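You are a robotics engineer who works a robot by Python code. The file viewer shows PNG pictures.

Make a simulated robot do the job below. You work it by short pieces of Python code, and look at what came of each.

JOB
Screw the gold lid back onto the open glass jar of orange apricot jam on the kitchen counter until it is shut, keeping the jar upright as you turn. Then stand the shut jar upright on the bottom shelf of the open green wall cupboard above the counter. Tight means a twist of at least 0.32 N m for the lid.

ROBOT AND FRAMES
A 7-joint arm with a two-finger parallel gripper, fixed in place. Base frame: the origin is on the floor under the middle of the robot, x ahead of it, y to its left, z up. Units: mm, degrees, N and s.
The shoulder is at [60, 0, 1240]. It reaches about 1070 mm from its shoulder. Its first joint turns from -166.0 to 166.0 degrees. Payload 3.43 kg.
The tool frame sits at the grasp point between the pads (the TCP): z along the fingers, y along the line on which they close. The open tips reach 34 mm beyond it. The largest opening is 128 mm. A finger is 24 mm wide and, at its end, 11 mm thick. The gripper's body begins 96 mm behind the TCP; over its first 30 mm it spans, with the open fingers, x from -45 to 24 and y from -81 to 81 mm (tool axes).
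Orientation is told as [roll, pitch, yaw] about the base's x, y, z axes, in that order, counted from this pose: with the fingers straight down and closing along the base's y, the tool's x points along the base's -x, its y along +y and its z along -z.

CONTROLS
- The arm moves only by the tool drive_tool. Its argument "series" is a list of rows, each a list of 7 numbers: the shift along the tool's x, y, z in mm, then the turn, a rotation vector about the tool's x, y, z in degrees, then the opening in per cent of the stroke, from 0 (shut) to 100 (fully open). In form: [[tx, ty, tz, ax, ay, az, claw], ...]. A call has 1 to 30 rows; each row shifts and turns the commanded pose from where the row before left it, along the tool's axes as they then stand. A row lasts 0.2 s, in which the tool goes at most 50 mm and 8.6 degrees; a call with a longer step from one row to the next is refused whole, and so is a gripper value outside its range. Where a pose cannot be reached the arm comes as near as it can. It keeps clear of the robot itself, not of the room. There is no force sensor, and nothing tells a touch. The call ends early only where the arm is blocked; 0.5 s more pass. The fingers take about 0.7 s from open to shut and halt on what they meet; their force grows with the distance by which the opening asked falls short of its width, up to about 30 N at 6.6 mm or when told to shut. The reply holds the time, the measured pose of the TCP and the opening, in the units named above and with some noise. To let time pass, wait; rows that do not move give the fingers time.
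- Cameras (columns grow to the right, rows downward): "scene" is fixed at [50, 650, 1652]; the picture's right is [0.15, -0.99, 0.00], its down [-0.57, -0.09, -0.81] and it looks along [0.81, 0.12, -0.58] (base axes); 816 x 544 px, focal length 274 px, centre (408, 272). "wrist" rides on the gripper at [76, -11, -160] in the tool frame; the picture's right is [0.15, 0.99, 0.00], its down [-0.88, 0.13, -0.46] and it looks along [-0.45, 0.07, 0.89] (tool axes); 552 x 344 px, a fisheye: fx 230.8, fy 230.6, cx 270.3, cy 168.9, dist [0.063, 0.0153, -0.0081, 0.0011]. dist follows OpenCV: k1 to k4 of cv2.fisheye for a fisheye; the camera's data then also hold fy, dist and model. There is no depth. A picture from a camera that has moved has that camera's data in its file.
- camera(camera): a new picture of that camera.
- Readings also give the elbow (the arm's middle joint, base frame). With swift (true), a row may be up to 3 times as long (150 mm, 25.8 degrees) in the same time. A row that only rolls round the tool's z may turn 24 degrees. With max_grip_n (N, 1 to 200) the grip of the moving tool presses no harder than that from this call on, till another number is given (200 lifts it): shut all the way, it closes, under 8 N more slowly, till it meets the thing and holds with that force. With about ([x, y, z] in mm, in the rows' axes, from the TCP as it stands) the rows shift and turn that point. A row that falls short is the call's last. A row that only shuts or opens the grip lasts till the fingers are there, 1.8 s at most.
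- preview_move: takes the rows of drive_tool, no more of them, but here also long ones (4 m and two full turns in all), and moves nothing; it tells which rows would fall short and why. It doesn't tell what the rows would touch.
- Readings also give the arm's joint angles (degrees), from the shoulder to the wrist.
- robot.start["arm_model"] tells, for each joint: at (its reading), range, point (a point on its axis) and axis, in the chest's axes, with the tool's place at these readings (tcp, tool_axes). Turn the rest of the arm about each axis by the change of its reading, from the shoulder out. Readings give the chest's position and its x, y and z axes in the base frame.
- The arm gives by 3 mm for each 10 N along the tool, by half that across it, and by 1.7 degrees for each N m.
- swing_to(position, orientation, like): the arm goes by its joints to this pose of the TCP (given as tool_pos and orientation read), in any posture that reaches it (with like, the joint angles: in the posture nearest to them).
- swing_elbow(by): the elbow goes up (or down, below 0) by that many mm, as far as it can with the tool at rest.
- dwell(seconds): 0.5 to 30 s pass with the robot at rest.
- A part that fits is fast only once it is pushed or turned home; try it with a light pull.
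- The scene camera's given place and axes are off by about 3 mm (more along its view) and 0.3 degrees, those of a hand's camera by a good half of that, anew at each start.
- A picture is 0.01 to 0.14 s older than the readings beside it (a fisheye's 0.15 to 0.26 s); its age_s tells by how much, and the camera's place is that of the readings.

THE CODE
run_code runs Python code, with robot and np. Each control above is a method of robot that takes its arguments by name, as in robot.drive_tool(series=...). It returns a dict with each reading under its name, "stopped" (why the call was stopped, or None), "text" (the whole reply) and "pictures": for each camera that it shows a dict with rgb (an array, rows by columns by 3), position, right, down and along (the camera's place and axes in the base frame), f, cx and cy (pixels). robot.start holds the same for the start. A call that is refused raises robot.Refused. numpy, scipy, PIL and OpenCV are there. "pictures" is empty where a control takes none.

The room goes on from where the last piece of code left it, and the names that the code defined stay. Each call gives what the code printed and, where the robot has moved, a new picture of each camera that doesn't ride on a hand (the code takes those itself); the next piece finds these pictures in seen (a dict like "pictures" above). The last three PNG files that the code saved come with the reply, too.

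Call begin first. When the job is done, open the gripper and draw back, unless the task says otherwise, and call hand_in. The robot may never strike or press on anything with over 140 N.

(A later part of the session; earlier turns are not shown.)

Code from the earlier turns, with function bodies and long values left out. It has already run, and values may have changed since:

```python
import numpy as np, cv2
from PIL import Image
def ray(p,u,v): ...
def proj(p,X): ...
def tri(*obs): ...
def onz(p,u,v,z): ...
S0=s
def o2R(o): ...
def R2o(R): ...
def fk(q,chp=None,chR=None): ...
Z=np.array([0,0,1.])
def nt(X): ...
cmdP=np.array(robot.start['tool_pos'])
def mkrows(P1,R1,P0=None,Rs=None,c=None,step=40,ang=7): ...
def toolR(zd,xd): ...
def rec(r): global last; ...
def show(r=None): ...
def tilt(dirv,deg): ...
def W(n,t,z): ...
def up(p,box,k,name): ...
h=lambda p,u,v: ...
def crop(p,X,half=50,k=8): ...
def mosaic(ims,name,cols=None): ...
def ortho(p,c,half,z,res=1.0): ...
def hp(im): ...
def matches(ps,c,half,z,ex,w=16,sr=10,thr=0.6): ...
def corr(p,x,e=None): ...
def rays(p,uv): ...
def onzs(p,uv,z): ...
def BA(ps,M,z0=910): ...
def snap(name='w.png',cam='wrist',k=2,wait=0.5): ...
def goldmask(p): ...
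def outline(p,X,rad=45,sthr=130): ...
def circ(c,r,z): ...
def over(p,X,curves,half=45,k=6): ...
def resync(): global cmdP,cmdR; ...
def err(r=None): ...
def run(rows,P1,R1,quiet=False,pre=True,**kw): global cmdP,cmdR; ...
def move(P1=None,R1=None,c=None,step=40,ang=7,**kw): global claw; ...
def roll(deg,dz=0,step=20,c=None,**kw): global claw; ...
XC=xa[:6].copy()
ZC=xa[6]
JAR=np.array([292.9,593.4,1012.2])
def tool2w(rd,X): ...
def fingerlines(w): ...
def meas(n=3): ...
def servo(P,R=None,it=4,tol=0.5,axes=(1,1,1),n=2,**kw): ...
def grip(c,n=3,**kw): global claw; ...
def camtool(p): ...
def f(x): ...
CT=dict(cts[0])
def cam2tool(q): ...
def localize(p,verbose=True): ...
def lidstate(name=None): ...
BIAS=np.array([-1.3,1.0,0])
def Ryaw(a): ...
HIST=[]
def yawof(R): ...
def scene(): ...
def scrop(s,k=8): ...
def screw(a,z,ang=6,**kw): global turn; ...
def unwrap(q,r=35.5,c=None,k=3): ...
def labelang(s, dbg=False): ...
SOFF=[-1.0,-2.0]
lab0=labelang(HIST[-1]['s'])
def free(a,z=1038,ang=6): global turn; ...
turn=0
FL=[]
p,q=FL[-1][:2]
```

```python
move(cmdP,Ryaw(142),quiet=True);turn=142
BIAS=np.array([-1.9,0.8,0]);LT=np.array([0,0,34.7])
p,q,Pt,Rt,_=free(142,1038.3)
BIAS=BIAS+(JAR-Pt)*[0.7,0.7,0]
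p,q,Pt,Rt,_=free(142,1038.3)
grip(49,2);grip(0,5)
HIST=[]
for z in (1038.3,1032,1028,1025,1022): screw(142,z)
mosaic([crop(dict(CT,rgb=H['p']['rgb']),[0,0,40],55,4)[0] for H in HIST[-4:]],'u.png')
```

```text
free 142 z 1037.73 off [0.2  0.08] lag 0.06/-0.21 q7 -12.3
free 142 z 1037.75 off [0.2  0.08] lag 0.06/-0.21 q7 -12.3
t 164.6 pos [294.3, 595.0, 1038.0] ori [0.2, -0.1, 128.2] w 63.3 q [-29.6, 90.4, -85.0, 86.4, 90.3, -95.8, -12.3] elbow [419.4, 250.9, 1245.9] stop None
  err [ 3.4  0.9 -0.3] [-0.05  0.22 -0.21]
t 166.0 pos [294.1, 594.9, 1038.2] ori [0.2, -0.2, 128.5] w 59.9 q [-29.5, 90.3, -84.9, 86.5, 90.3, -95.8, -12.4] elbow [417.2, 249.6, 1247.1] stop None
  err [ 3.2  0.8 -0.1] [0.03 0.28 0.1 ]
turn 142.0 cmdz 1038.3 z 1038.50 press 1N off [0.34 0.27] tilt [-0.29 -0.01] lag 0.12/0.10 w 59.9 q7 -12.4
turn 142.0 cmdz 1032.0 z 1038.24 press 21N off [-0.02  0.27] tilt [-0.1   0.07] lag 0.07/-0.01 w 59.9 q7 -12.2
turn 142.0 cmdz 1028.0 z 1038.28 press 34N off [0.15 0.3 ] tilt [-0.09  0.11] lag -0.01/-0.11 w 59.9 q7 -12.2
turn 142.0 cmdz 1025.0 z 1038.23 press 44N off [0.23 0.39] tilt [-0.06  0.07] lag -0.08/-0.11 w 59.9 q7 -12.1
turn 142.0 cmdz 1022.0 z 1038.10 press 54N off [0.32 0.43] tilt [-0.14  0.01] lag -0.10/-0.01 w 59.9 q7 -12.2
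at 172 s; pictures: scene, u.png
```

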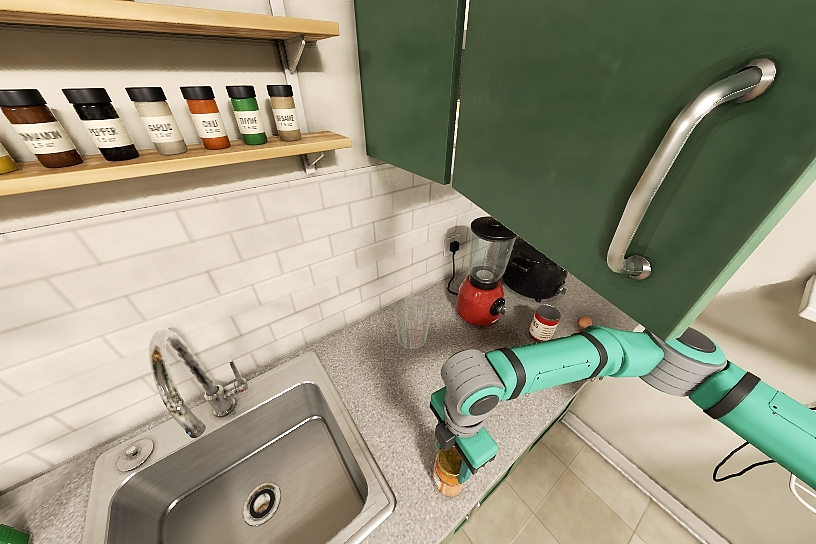

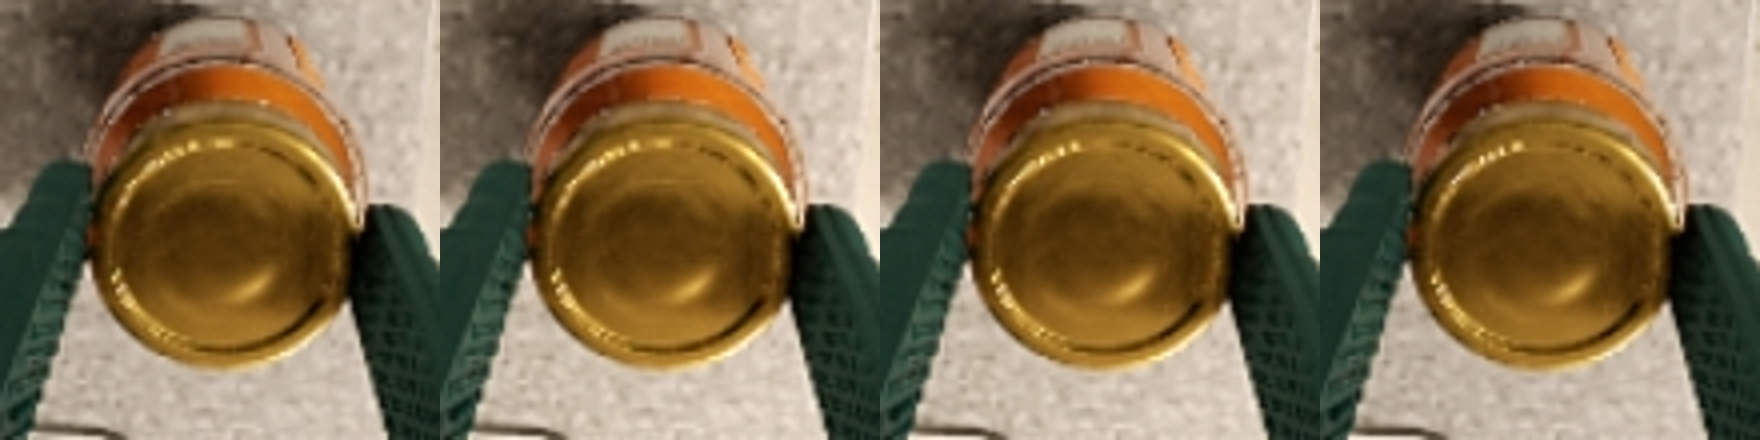

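```python
def strip(H):
    q=H['q'];ph=np.radians(np.arange(-60,60,0.25));zz=np.arange(ZC+50,ZC+22,-2.)
    x=H['Rt'][:,0];a0=np.arctan2(x[1],x[0]);PH,ZZ=np.meshgrid(ph+a0,zz);c=H['Pt']+H['Rt']@LT
    X=np.c_[c[0]+35.5*np.cos(PH.ravel()),c[1]+35.5*np.sin(PH.ravel()),ZZ.ravel()]
    uv=proj(q,X).astype(np.float32).reshape(*PH.shape,2);return cv2.remap(q['rgb'],uv[...,0],uv[...,1],cv2.INTER_CUBIC)
def edges(H):
    im=strip(H).astype(float).mean(0);s=(im[:,0]-im[:,2])/(im[:,0]+im[:,2])
    g=np.gradient(cv2.GaussianBlur(s[None],(0,0),4)[0]);a=np.arange(-60,60,0.25)
    m=np.abs(a)<50
    return a[m][np.argmin(g[m])],a[m][np.argmax(g[m])]
print(edges(HIST[-1]))
for a in range(145,170,3):
    screw(a,1022,ang=1.5);print('    label edges in hand',edges(HIST[-1]))
    if HIST[-1]['Pt'][2]<1036 or HIST[-1]['lag']>1.3: break
mosaic([Image.fromarray(strip(H)).resize((960,56)) for H in HIST[4:]],'u.png',1)
```

```text
(np.float64(-23.75), np.float64(37.75))
turn 145.0 cmdz 1022.0 z 1037.78 press 53N off [0.23 0.31] tilt [0.06 0.19] lag 0.59/0.49 w 59.9 q7 -9.6
    label edges in hand (np.float64(-22.75), np.float64(40.25))
turn 148.0 cmdz 1022.0 z 1037.50 press 52N off [0.24 0.33] tilt [-0.06  0.1 ] lag 0.85/0.69 w 59.8 q7 -6.9
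    label edges in hand (np.float64(-21.75), np.float64(42.5))
turn 151.0 cmdz 1022.0 z 1037.20 press 51N off [0.05 0.37] tilt [-0.04  0.08] lag 0.92/0.79 w 59.8 q7 -4.0
    label edges in hand (np.float64(-20.0), np.float64(44.0))
turn 154.0 cmdz 1022.0 z 1037.11 press 50N off [-0.11  0.51] tilt [-0.08  0.02] lag 0.76/0.69 w 59.8 q7 -0.9
    label edges in hand (np.float64(-18.5), np.float64(45.0))
turn 157.0 cmdz 1022.0 z 1036.85 press 50N off [-0.21  0.53] tilt [-0.1   0.26] lag 0.69/0.69 w 59.8 q7 2.3
    label edges in hand (np.float64(-18.0), np.float64(45.5))
turn 160.0 cmdz 1022.0 z 1036.87 press 50N off [-0.1   0.82] tilt [-0.03  0.26] lag 0.80/0.79 w 59.8 q7 5.2
    label edges in hand (np.float64(-16.5), np.float64(45.5))
turn 163.0 cmdz 1022.0 z 1036.89 press 50N off [-0.42  0.82] tilt [-0.01  0.16] lag 0.65/0.49 w 59.5 q7 8.3
    label edges in hand (np.float64(-14.75), np.float64(45.75))
turn 166.0 cmdz 1022.0 z 1036.95 press 50N off [-0.25  1.19] tilt [-0.12  0.1 ] lag 0.79/0.59 w 59.5 q7 11.1
    label edges in hand (np.float64(-13.5), np.float64(0.0))
turn 169.0 cmdz 1022.0 z 1036.93 press 50N off [0.14 1.29] tilt [-0.11  0.2 ] lag 0.77/0.69 w 59.5 q7 14.2
    label edges in hand (np.float64(-12.25), np.float64(0.25))
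at 183 s; pictures: scene, u.png
```

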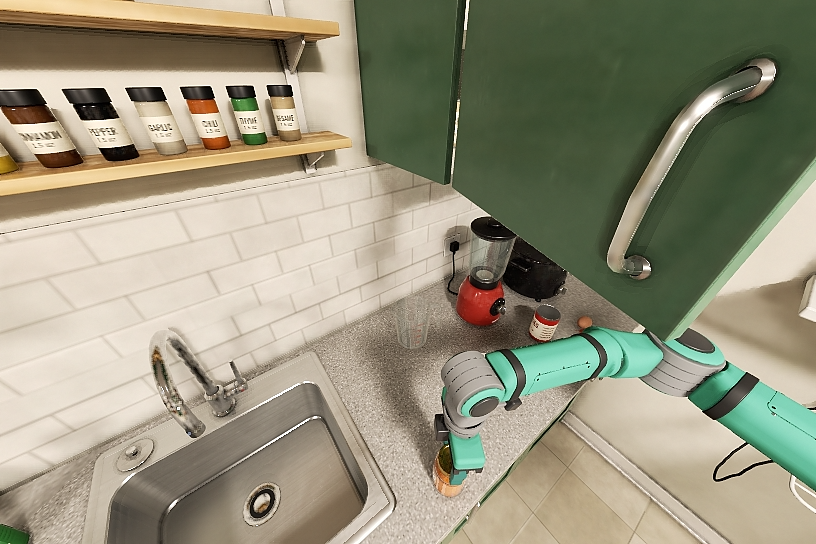

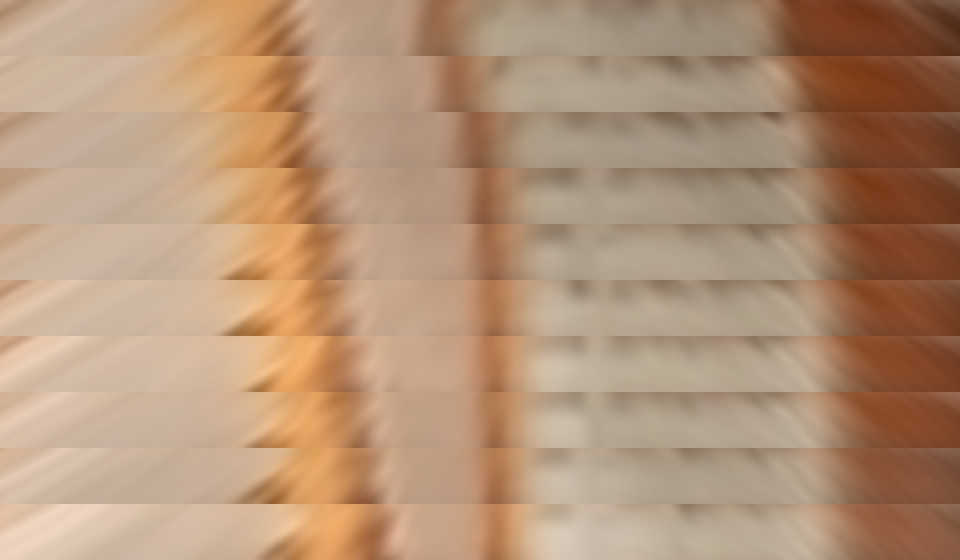

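```python
def edge2(H):
    im=strip(H).astype(float).mean(0);s=(im[:,0]-im[:,2])/(im[:,0]+im[:,2]);s=cv2.GaussianBlur(s[None],(0,0),4)[0]
    a=np.arange(-60,60,0.25);m=(a>-10)&(a<25);return a[m][np.argmax(s[m])]
print([edge2(H) for H in HIST[4:]])
n0=len(HIST)-1
for z in (1020,1018,1016.5):
    screw(169,z);print('    stripe',edge2(HIST[-1]))
    if HIST[-1]['Pt'][2]<1035.8: break
mosaic([crop(dict(CT,rgb=H['p']['rgb']),[0,0,40],55,4)[0] for H in HIST[n0:]],'u.png')
```

```text
[np.float64(-5.25), np.float64(-2.75), np.float64(-0.25), np.float64(0.75), np.float64(1.5), np.float64(1.75), np.float64(1.75), np.float64(2.0), np.float64(2.0), np.float64(2.0)]
turn 169.0 cmdz 1020.0 z 1036.82 press 56N off [0.07 1.23] tilt [-0.11  0.31] lag 0.52/0.29 w 59.5 q7 14.4
    stripe 2.25
turn 169.0 cmdz 1018.0 z 1035.91 press 60N off [0.12 1.32] tilt [-0.18  0.22] lag 0.30/0.20 w 59.6 q7 14.5
    stripe 2.25
turn 169.0 cmdz 1016.5 z 1034.07 press 59N off [0.13 1.48] tilt [-0.2   0.17] lag 0.09/-0.01 w 59.7 q7 14.6
    stripe 2.5
at 186 s; pictures: scene, u.png
```

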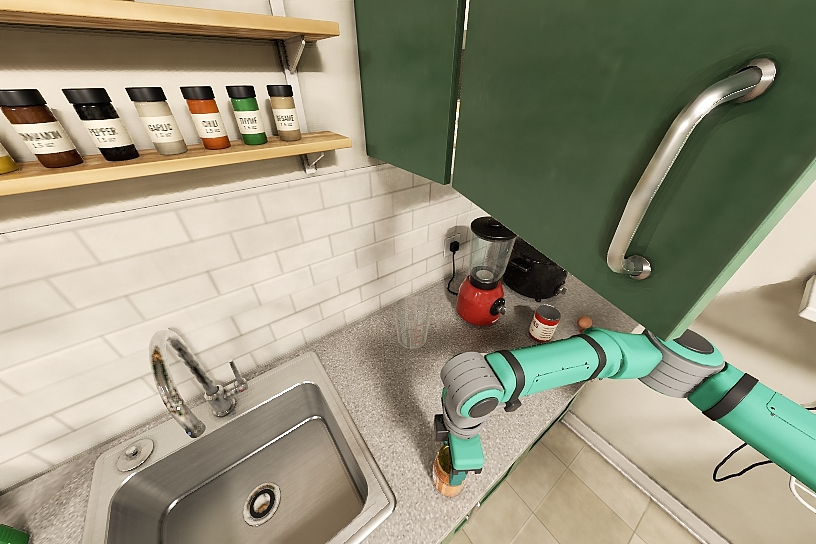

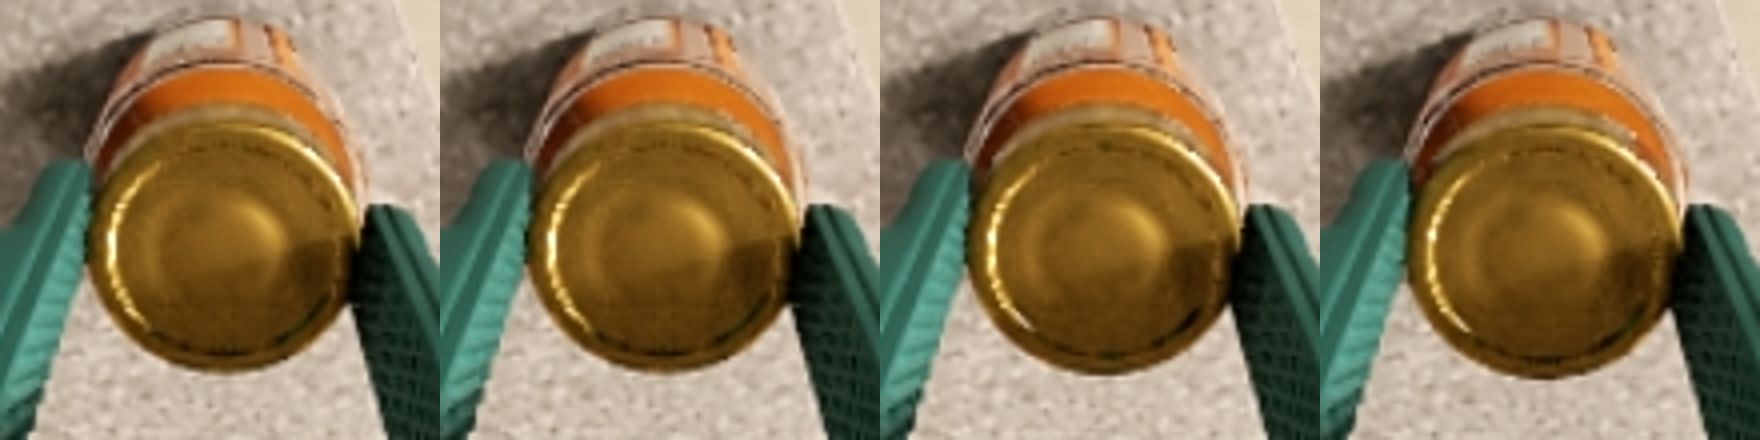

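```python
screw(169,1034)
grip(62,4)
move(cmdP+[0,0,30],step=10,quiet=True)
claw=29
p,q,Pt,Rt,_=free(150,1060)
def lidcentre(q,z=1013.5,guess=None):
    guess=JAR if guess is None else guess
    return None
over(q,JAR,[(circ(JAR,30.1,1013.5),(0,0,255)),(circ(JAR,35.5,ZC+68),(0,160,0)),(circ(JAR,35,ZC+2),(255,0,0))],60,8).save('m.png')
show()
```

```text
turn 169.0 cmdz 1034.0 z 1033.99 press -0N off [0.16 0.58] tilt [0.21 0.11] lag 0.29/0.29 w 59.4 q7 14.9
t 189.7 pos [293.3, 593.6, 1034.0] ori [0.2, 0.3, 101.6] w 79.7 q [-29.8, 89.9, -85.1, 86.4, 89.8, -96.1, 14.6] elbow [417.4, 248.6, 1241.9] stop None
  err [ 2.4 -0.5  0. ] [-0.33  0.14  0.19]
free 150 z 1059.62 off [ 0.53 -0.41] lag 0.17/0.10 q7 -4.4
t 192.5 pos [291.9, 593.3, 1058.8] ori [0.3, -0.1, 120.5] w 37.0 q [-29.8, 91.7, -83.7, 86.1, 91.5, -97.3, -4.4] elbow [420.0, 250.6, 1256.5] stop None
at 193 s; pictures: scene, m.png
```

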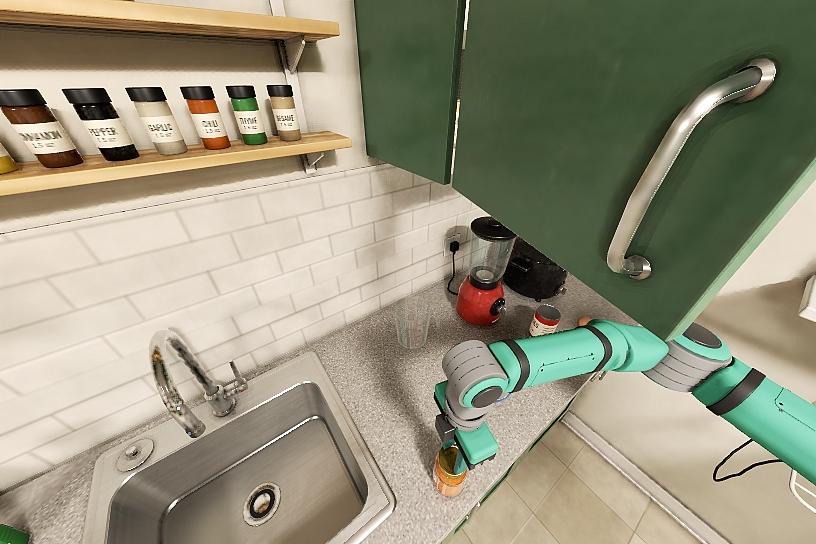

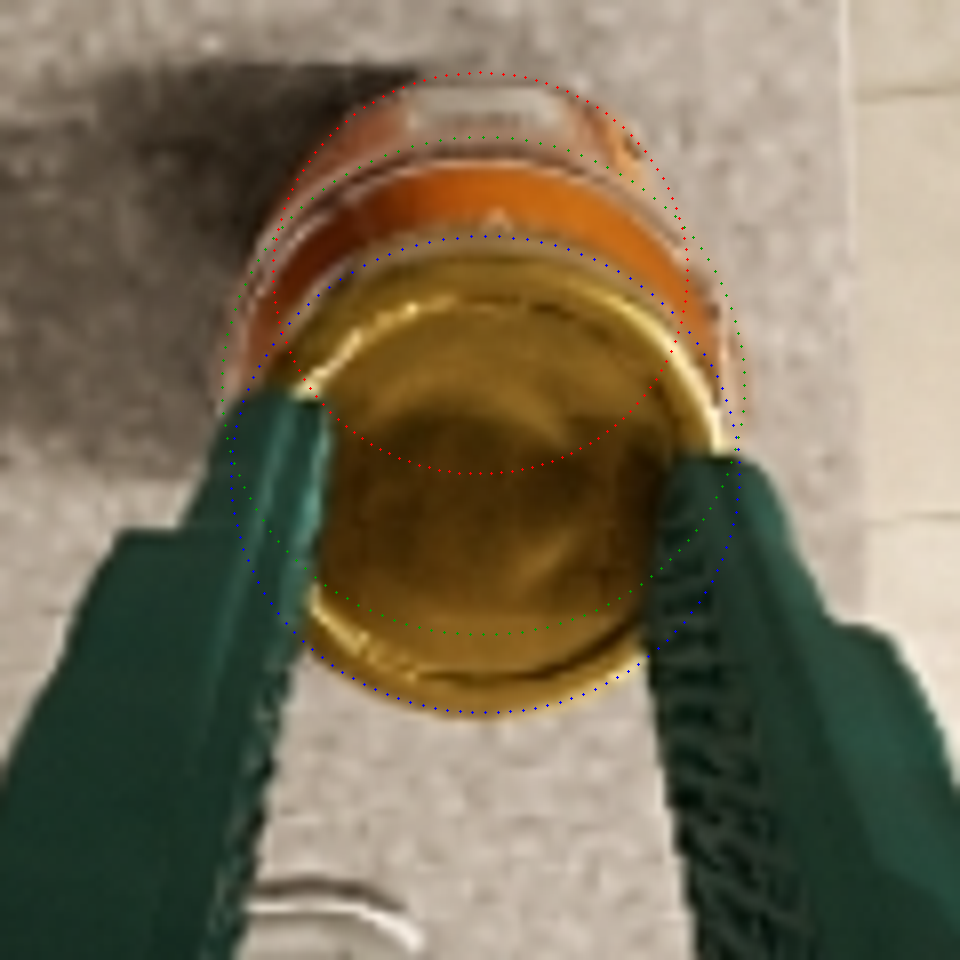

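```python
H1=HIST;HIST=[]
p,q,Pt,Rt,_=free(160,1052)
for z in (1048,1045,1040,1035,1030,1027): 
    screw(160,z)
    if np.abs((HIST[-1]['Pt']-JAR)[:2]).max()>2.5: break
mosaic([crop(dict(CT,rgb=H['p']['rgb']),[0,0,40],55,4)[0] for H in HIST[-4:]],'u.png')
```

```text
free 160 z 1051.29 off [0.13 0.44] lag 0.34/0.19 q7 5.3
turn 160.0 cmdz 1048.0 z 1050.37 press 8N off [-0.07  0.11] tilt [-0.21 -0.18] lag 0.39/0.19 w 37.0 q7 5.4
turn 160.0 cmdz 1045.0 z 1050.31 press 18N off [0.09 0.26] tilt [-0.23 -0.28] lag 0.37/0.19 w 37.0 q7 5.3
turn 160.0 cmdz 1040.0 z 1050.02 press 33N off [-0.04  0.25] tilt [-0.14  0.07] lag 0.36/0.19 w 37.0 q7 5.5
turn 160.0 cmdz 1035.0 z 1049.90 press 50N off [0.04 0.37] tilt [-0.14  0.11] lag 0.36/0.19 w 37.0 q7 5.4
turn 160.0 cmdz 1030.0 z 1049.79 press 66N off [0.07 0.4 ] tilt [-0.14  0.17] lag 0.36/0.29 w 37.0 q7 5.4
turn 160.0 cmdz 1027.0 z 1049.71 press 76N off [0.07 0.45] tilt [-0.12  0.19] lag 0.37/0.29 w 37.0 q7 5.4
at 201 s; pictures: scene, u.png
```

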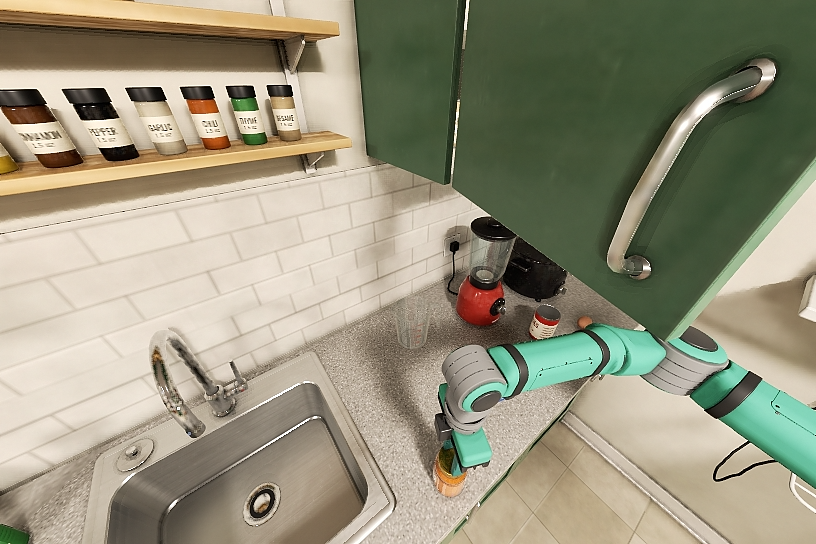

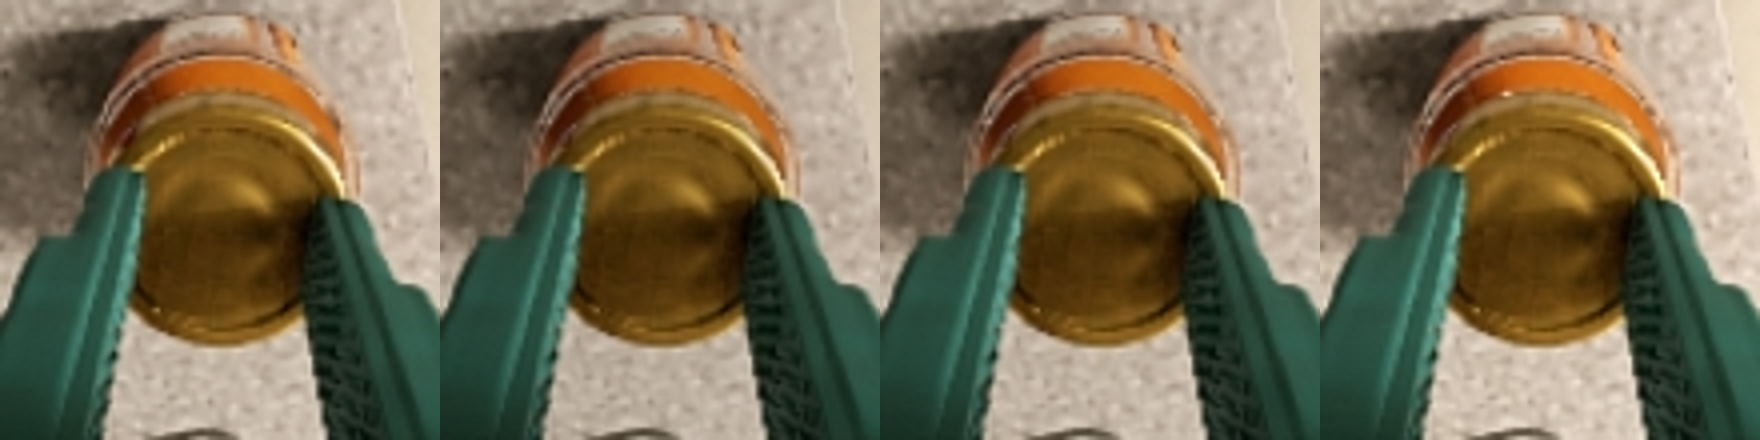

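```python
def edge2(H):
    im=strip(H).astype(float).mean(0);s=(im[:,0]-im[:,2])/(im[:,0]+im[:,2]);s=cv2.GaussianBlur(s[None],(0,0),4)[0]
    a=np.arange(-60,60,0.25);m=(a>-15)&(a<18);return a[m][np.argmax(s[m])]
n0=len(HIST)-1;print(edge2(HIST[-1]))
for a in np.arange(162.5,183,2.5):
    screw(a,1027,ang=1.25);print('    stripe',edge2(HIST[-1]))
    if HIST[-1]['lag']>1.5 or np.abs((HIST[-1]['Pt']-JAR)[:2]).max()>3 or HIST[-1]['Pt'][2]<1048: break
mosaic([Image.fromarray(strip(H)).resize((960,56)) for H in HIST[n0:]],'u.png',1)
```

```text
-5.75
turn 162.5 cmdz 1027.0 z 1049.86 press 76N off [0.04 0.52] tilt [-0.06  0.07] lag 1.08/0.89 w 37.0 q7 7.2
    stripe -14.75
turn 165.0 cmdz 1027.0 z 1049.87 press 76N off [-0.06  0.67] tilt [-0.02  0.14] lag 1.03/0.89 w 37.0 q7 9.8
    stripe -14.75
turn 167.5 cmdz 1027.0 z 1049.77 press 76N off [-0.36  0.65] tilt [0.12 0.01] lag 0.89/0.79 w 37.0 q7 12.5
    stripe -14.75
turn 170.0 cmdz 1027.0 z 1049.67 press 76N off [-0.51  0.62] tilt [0.03 0.08] lag 1.05/0.99 w 37.0 q7 14.9
    stripe -14.5
turn 172.5 cmdz 1027.0 z 1049.91 press 76N off [-0.25  0.98] tilt [-0.08  0.08] lag 1.09/0.99 w 37.0 q7 17.2
    stripe -13.25
turn 175.0 cmdz 1027.0 z 1050.03 press 77N off [-0.43  1.32] tilt [-0.08  0.13] lag 0.91/0.79 w 37.0 q7 20.0
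    stripe -12.5
turn 177.5 cmdz 1027.0 z 1050.02 press 77N off [-0.58  1.66] tilt [-0.07  0.23] lag 1.17/0.99 w 37.0 q7 22.2
    stripe -14.75
turn 180.0 cmdz 1027.0 z 1049.90 press 76N off [-0.57  1.78] tilt [-0.07  0.38] lag 1.05/0.89 w 37.0 q7 24.9
    stripe -11.25
turn 182.5 cmdz 1027.0 z 1050.05 press 77N off [-0.41  2.04] tilt [-0.17  0.49] lag 1.26/1.20 w 37.0 q7 27.2
    stripe -10.25
at 212 s; pictures: scene, u.png
```

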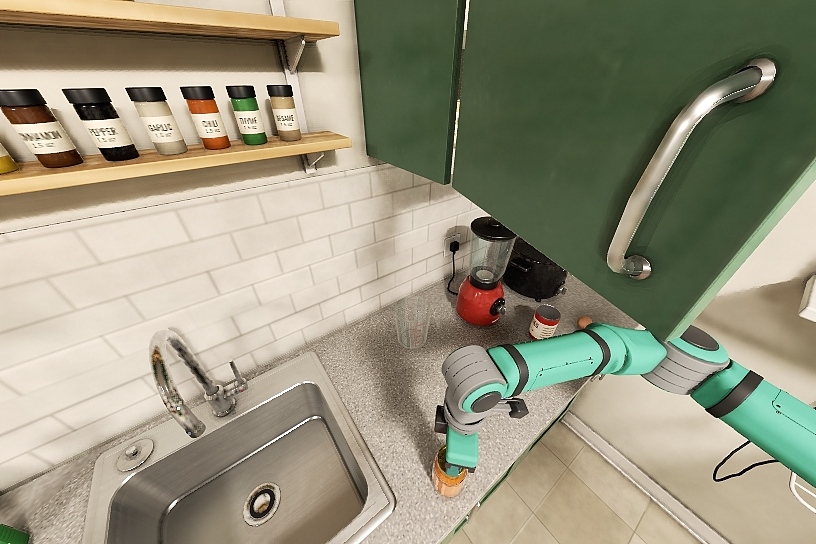

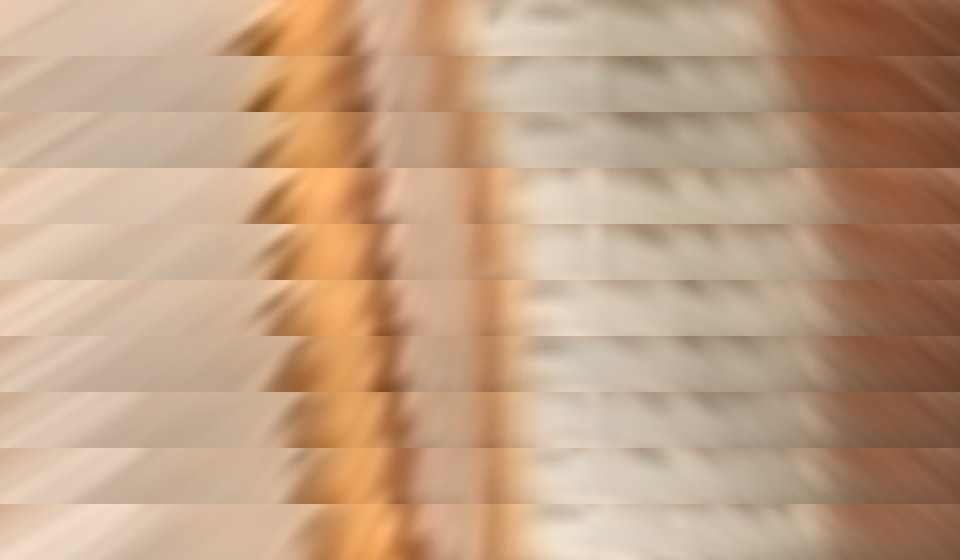

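```python
screw(181.8,1027);screw(181.8,1040);screw(181.8,1049)
move(cmdP+[0,0,25],step=10,quiet=True)
claw=100
move(cmdP,Ryaw(100),quiet=True)
pA=free(100,1072)
move(cmdP,Ryaw(15),quiet=True)
pB=free(15,1072)
mosaic([over(f[1],JAR,[(circ(JAR,30.1,1013.5),(0,0,255)),(circ(JAR,35.5,ZC+68),(0,160,0)),(circ(JAR,35,ZC+2),(255,0,0))],55,7) for f in (pA,pB)],'m.png')
```

```text
turn 181.8 cmdz 1027.0 z 1050.10 press 77N off [-0.39  2.03] tilt [-0.19  0.48] lag 0.35/0.29 w 37.0 q7 27.3
turn 181.8 cmdz 1040.0 z 1050.35 press 34N off [-0.31  1.88] tilt [-0.18  0.59] lag 0.34/0.30 w 37.0 q7 27.4
turn 181.8 cmdz 1049.0 z 1050.69 press 6N off [0.01 1.06] tilt [-0.22  0.34] lag 0.32/0.20 w 37.0 q7 27.4
free 100 z 1071.03 off [ 0.04 -0.21] lag 0.18/0.09 q7 -54.5
free 15 z 1071.46 off [ 0.6  -0.46] lag -0.14/-0.21 q7 -139.2
at 225 s; pictures: scene, m.png
```

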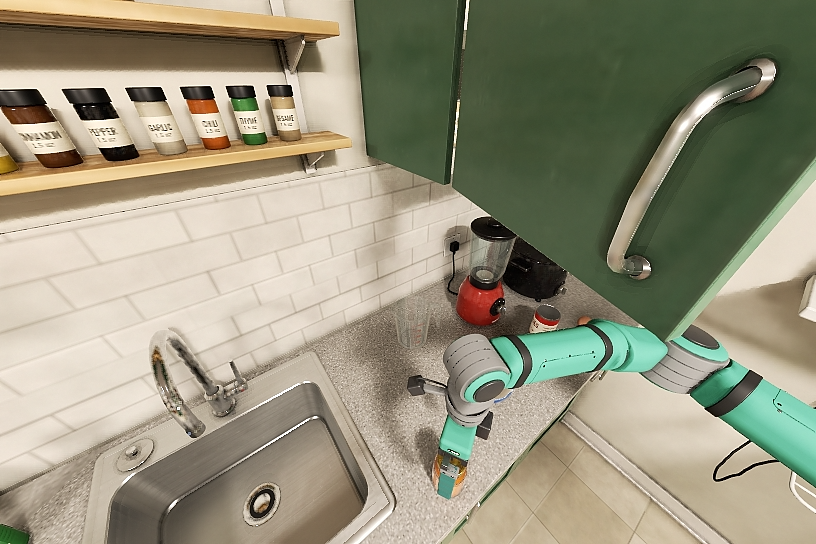

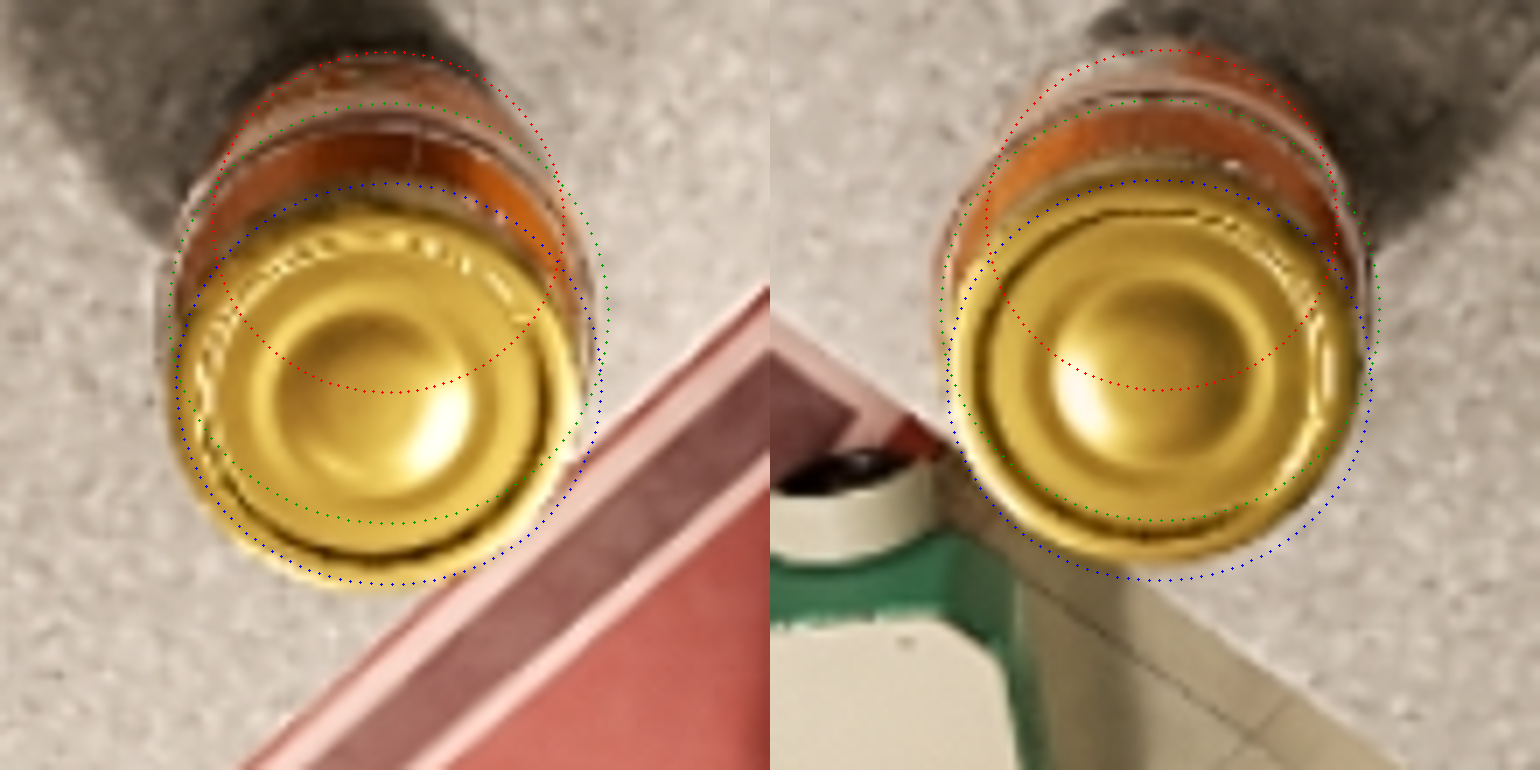

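```python
JAR2=JAR+[-0.4,2.2,0]
def hd(a): return np.array([np.cos(np.radians(a)),np.sin(np.radians(a)),0])
def side(a,t=80): return toolR(tilt(hd(a),t)@(-Z),Z)
Hh=hd(75);PG=np.array([JAR2[0],JAR2[1],ZC+52])
def armnt():
    P,R,pts,axs=fk(last['joint angles']);print('   elbow',nt(pts[3]),'wrist',nt(pts[5]))
move(PG-60*Hh+[0,0,115],side(75,30));armnt()
move(PG-85*Hh+[0,0,70],side(75,60));armnt()
move(PG-85*Hh+[0,0,25],side(75,80));armnt()
C1=snap('w1.png');up(C1,(200,20,340,220),6,'z.png')
```

```text
t 226.8 pos [281.2, 537.2, 1076.6] ori [-0.4, 30.2, -105.1] w 128.2 q [-12.6, 86.3, -80.5, 121.9, 66.5, -84.8, -121.9] elbow [475.6, 132.6, 1217.3] stop None
  err [ 4.2 -0.4 -1.2] [0.28 0.28 0.1 ]
   elbow [ 428.8  244.2 1219.1] wrist [ 476.5 -134.3 1287.4]
t 228.2 pos [274.1, 513.3, 1032.4] ori [-0.6, 59.8, -105.3] w 128.2 q [0.3, 70.3, -95.6, 139.3, 19.9, -73.9, -114.6] elbow [468.0, 37.1, 1088.1] stop None
  err [ 3.6 -0.2 -0.4] [-0.11  0.34  0.22]
   elbow [ 355.9  306.3 1090.3] wrist [ 375.8  -75.5 1153.9]
t 229.1 pos [273.5, 513.8, 987.1] ori [-0.9, 79.7, -105.6] w 128.2 q [12.7, 53.8, -112.1, 135.6, -17.5, -55.3, -113.6] elbow [403.0, -38.6, 970.5] stop None
  err [ 3.   0.3 -0.7] [-0.25  0.23  0.29]
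   elbow [254.7 312.8 971.5] wrist [ 349.4  -58.9 1026.6]
at 230 s; pictures: scene, w1.png, z.png
```

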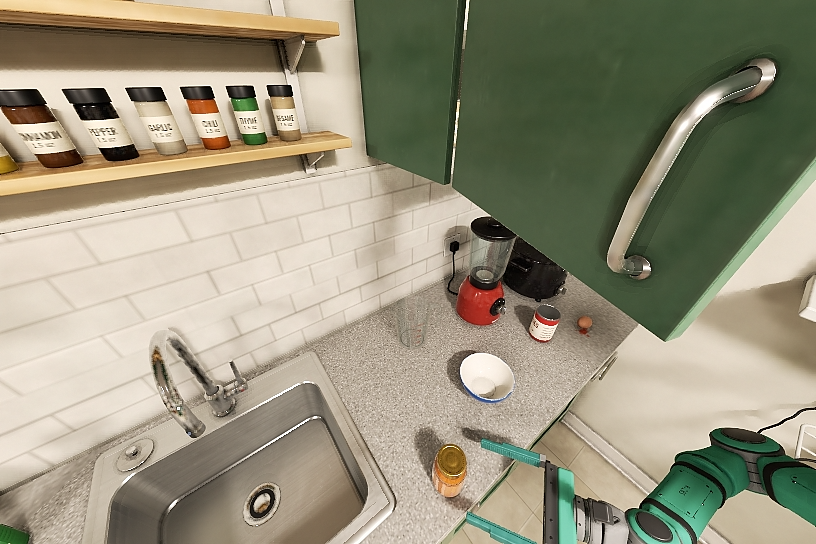

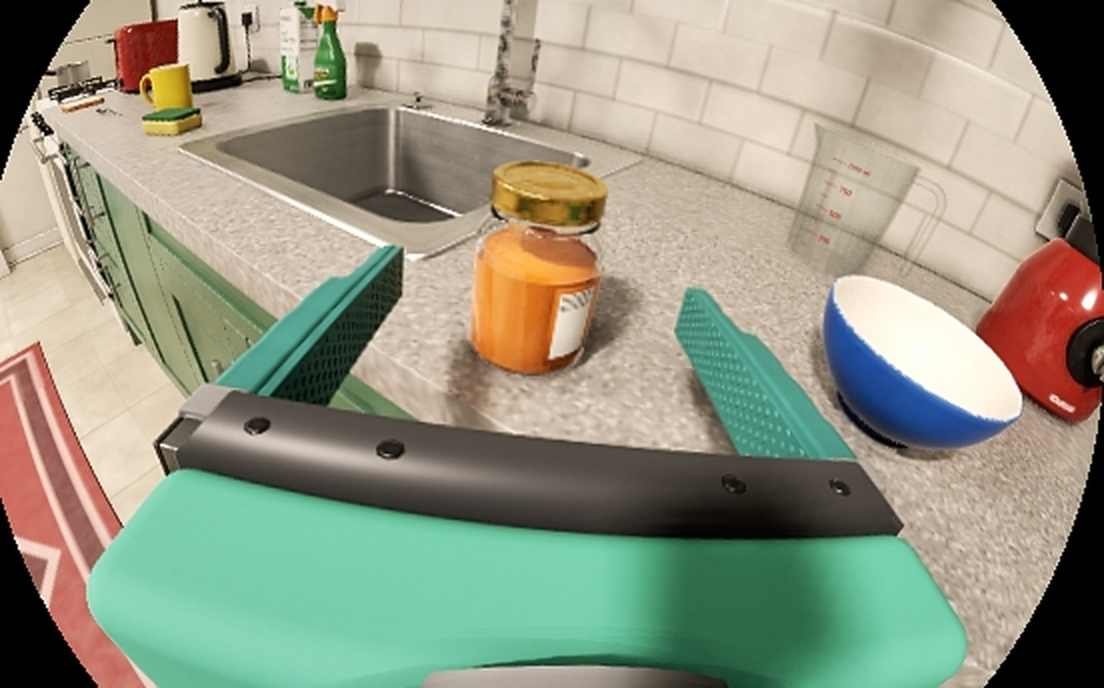

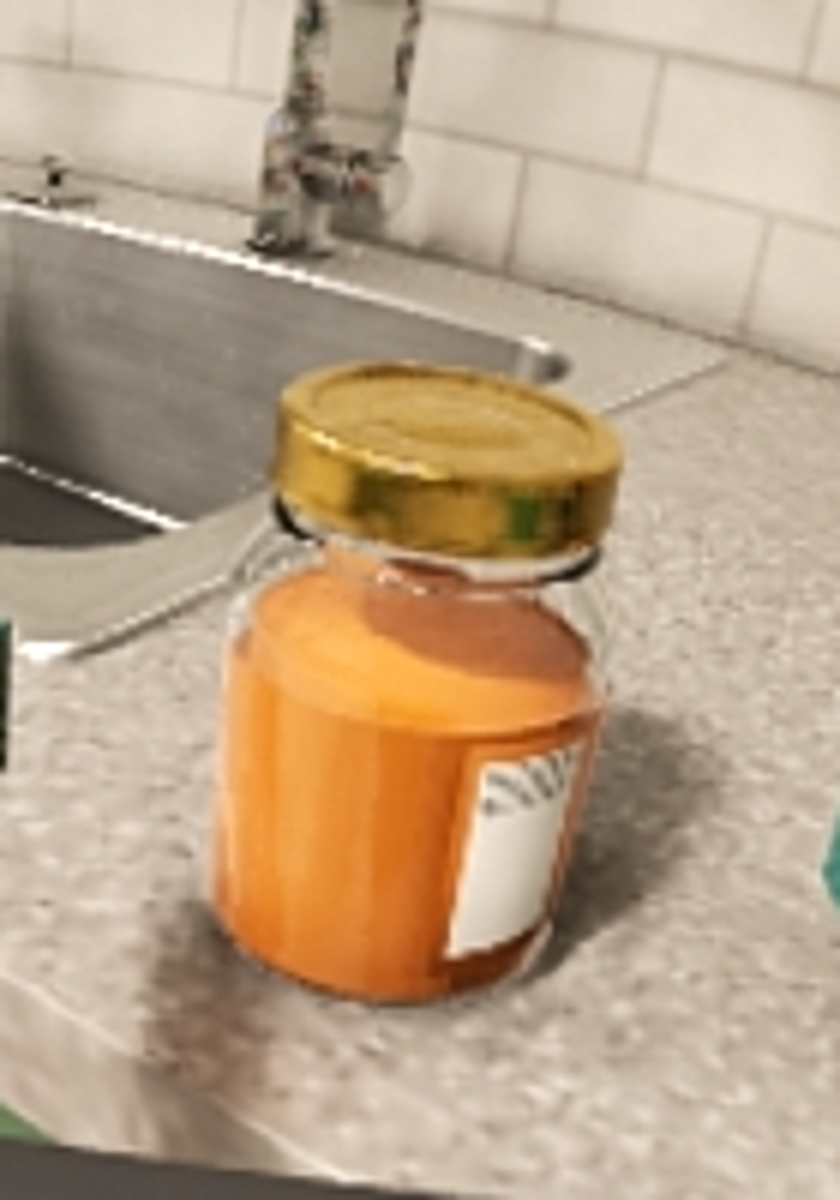

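```python
r=robot.swing_elbow(by=100);rec(r);show();print(err());armnt()
off=np.array([-2.7,0,0.5])
move(PG-45*Hh+[0,0,5]+off,step=15);armnt()
move(PG+off,step=12);armnt()
C2=snap('w1.png');q=corr(C2,XC)
over(q,JAR2-[0,0,50],[(circ(JAR2,30.1,1015),(0,0,255)),(circ(JAR2,35.5,ZC+68),(0,160,0)),(circ(JAR2,35,ZC+2),(255,0,0))],100,5).save('z.png')
print(PG)
```

```text
t 230.8 pos [273.8, 512.8, 985.8] ori [-1.4, 79.7, -106.2] w 128.2 q [4.1, 70.2, -118.2, 135.7, -23.5, -62.4, -91.7] elbow [463.2, 8.0, 1074.5] stop None
(array([ 3.3, -0.7, -2. ]), array([-0.22,  0.32,  0.18]))
   elbow [ 330.7  325.4 1075.3] wrist [ 348.5  -58.7 1026.4]
t 232.0 pos [282.4, 551.9, 969.6] ori [-1.2, 79.7, -105.8] w 128.2 q [0.3, 68.7, -116.3, 128.9, -23.3, -59.7, -90.7] elbow [459.2, 34.4, 1064.8] stop None
  err [ 4.2 -0.2  1.3] [-0.23  0.28  0.38]
   elbow [ 346.5  302.3 1065.9] wrist [ 381.9  -79.2 1007.9]
t 233.3 pos [292.5, 595.3, 963.5] ori [-1.2, 79.7, -106.0] w 128.2 q [-4.4, 68.6, -113.0, 122.2, -21.5, -57.0, -89.7] elbow [455.2, 67.9, 1066.7] stop None
  err [ 2.7 -0.3  0.2] [-0.23  0.28  0.18]
   elbow [ 367.8  276.1 1067.2] wrist [ 420.3 -102.5 1003. ]
[292.5        595.6        962.80561664]
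at 234 s; pictures: scene, w1.png, z.png
```

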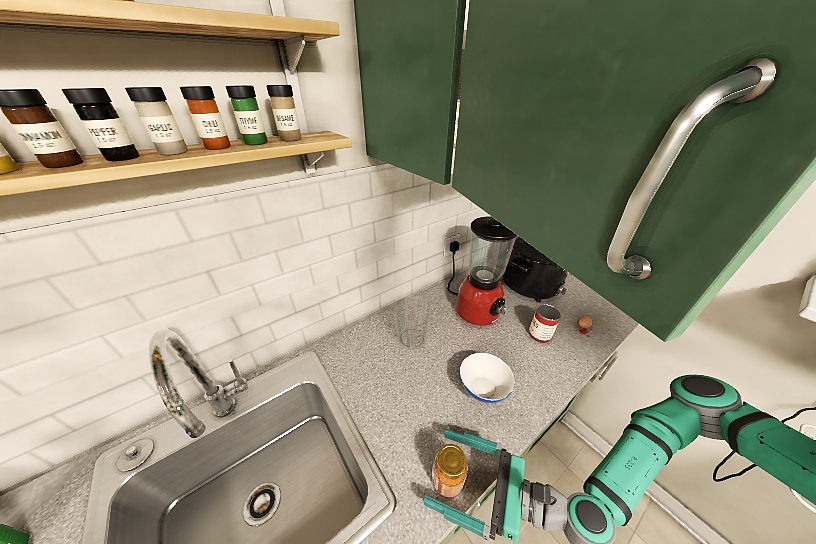

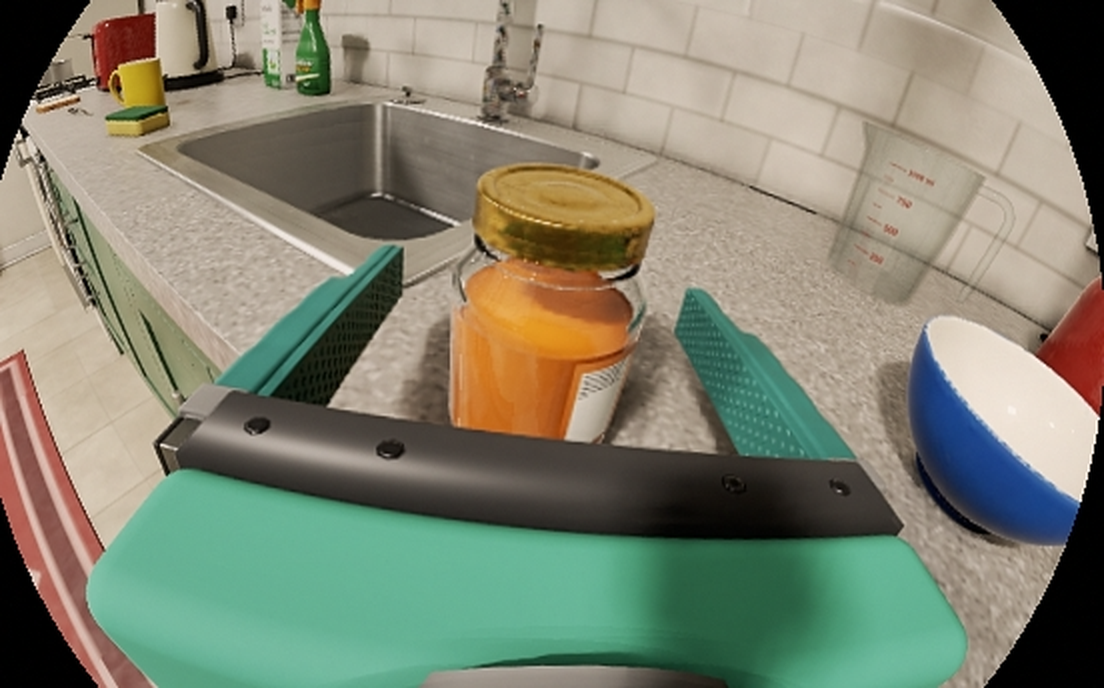

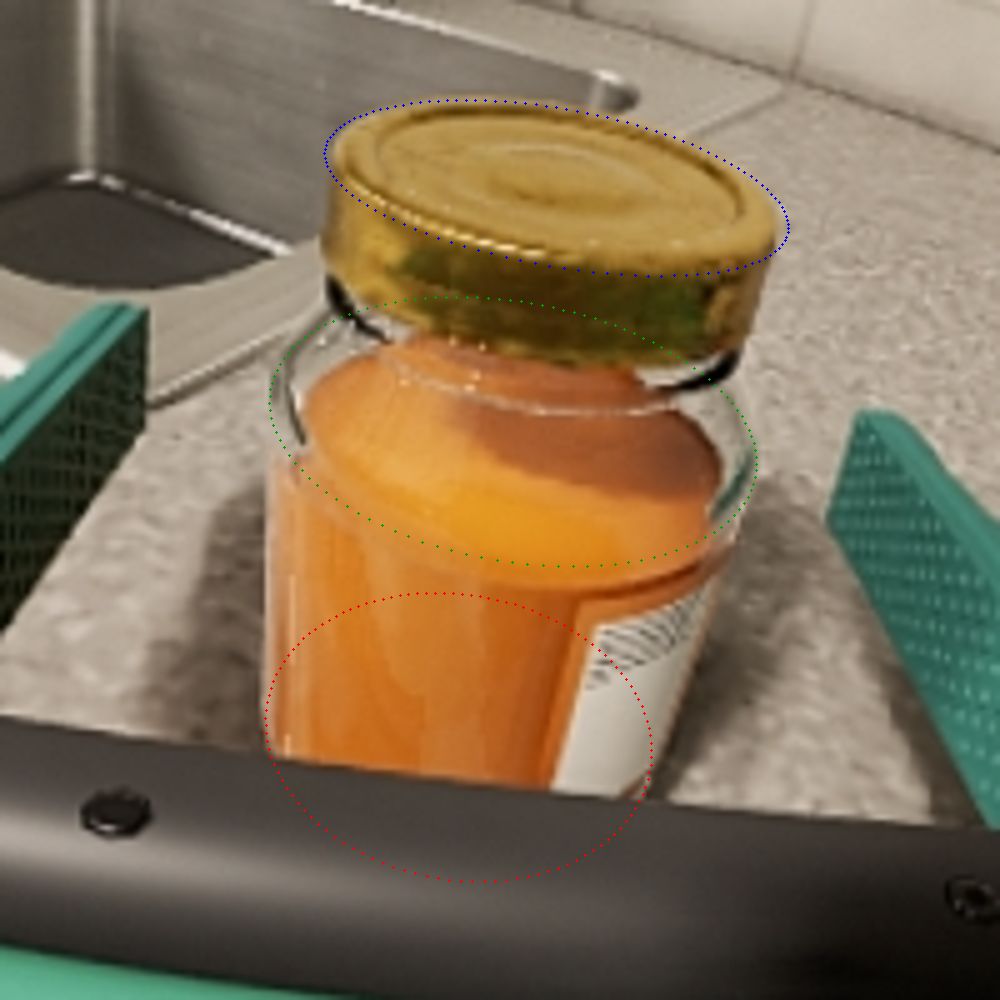

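```python
grip(75,2);grip(61,2);grip(0,5)
G1=snap(None);gz=last['tool_pos'][2]
move(cmdP+[0,0,40],step=10)
G2=snap('w1.png')
mosaic([Image.fromarray(g['rgb']).crop((190,60,370,240)).resize((720,720),Image.BICUBIC) for g in (G1,G2)],'z.png')
```

```text
t 234.5 pos [292.6, 595.2, 963.5] ori [-1.6, 79.7, -106.3] w 96.0 q [-4.3, 68.6, -113.0, 122.2, -21.5, -56.9, -89.7] elbow [456.1, 66.9, 1063.0] stop None
  err [ 2.8 -0.4  0.2] [-0.21  0.35  0.27]
t 235.3 pos [293.3, 595.0, 962.7] ori [-2.0, 79.7, -106.6] w 77.9 q [-4.2, 68.5, -113.1, 122.2, -21.7, -56.8, -89.6] elbow [455.4, 64.5, 1065.7] stop None
  err [ 3.5 -0.6 -0.6] [-0.19  0.42  0.37]
t 236.7 pos [292.3, 595.0, 964.1] ori [-0.9, 79.8, -105.7] w 71.7 q [-4.3, 68.4, -113.1, 122.2, -21.9, -57.0, -89.7] elbow [454.0, 66.5, 1064.6] stop None
  err [ 2.5 -0.6  0.8] [-0.15  0.21  0.19]
t 238.4 pos [292.6, 593.8, 1002.9] ori [-0.8, 79.8, -105.4] w 72.5 q [-4.9, 72.1, -110.1, 125.3, -16.7, -59.0, -91.0] elbow [461.1, 71.9, 1092.7] stop None
  err [ 2.8 -1.8 -0.4] [-0.16  0.19  0.39]
at 239 s; pictures: scene, w1.png, z.png
```

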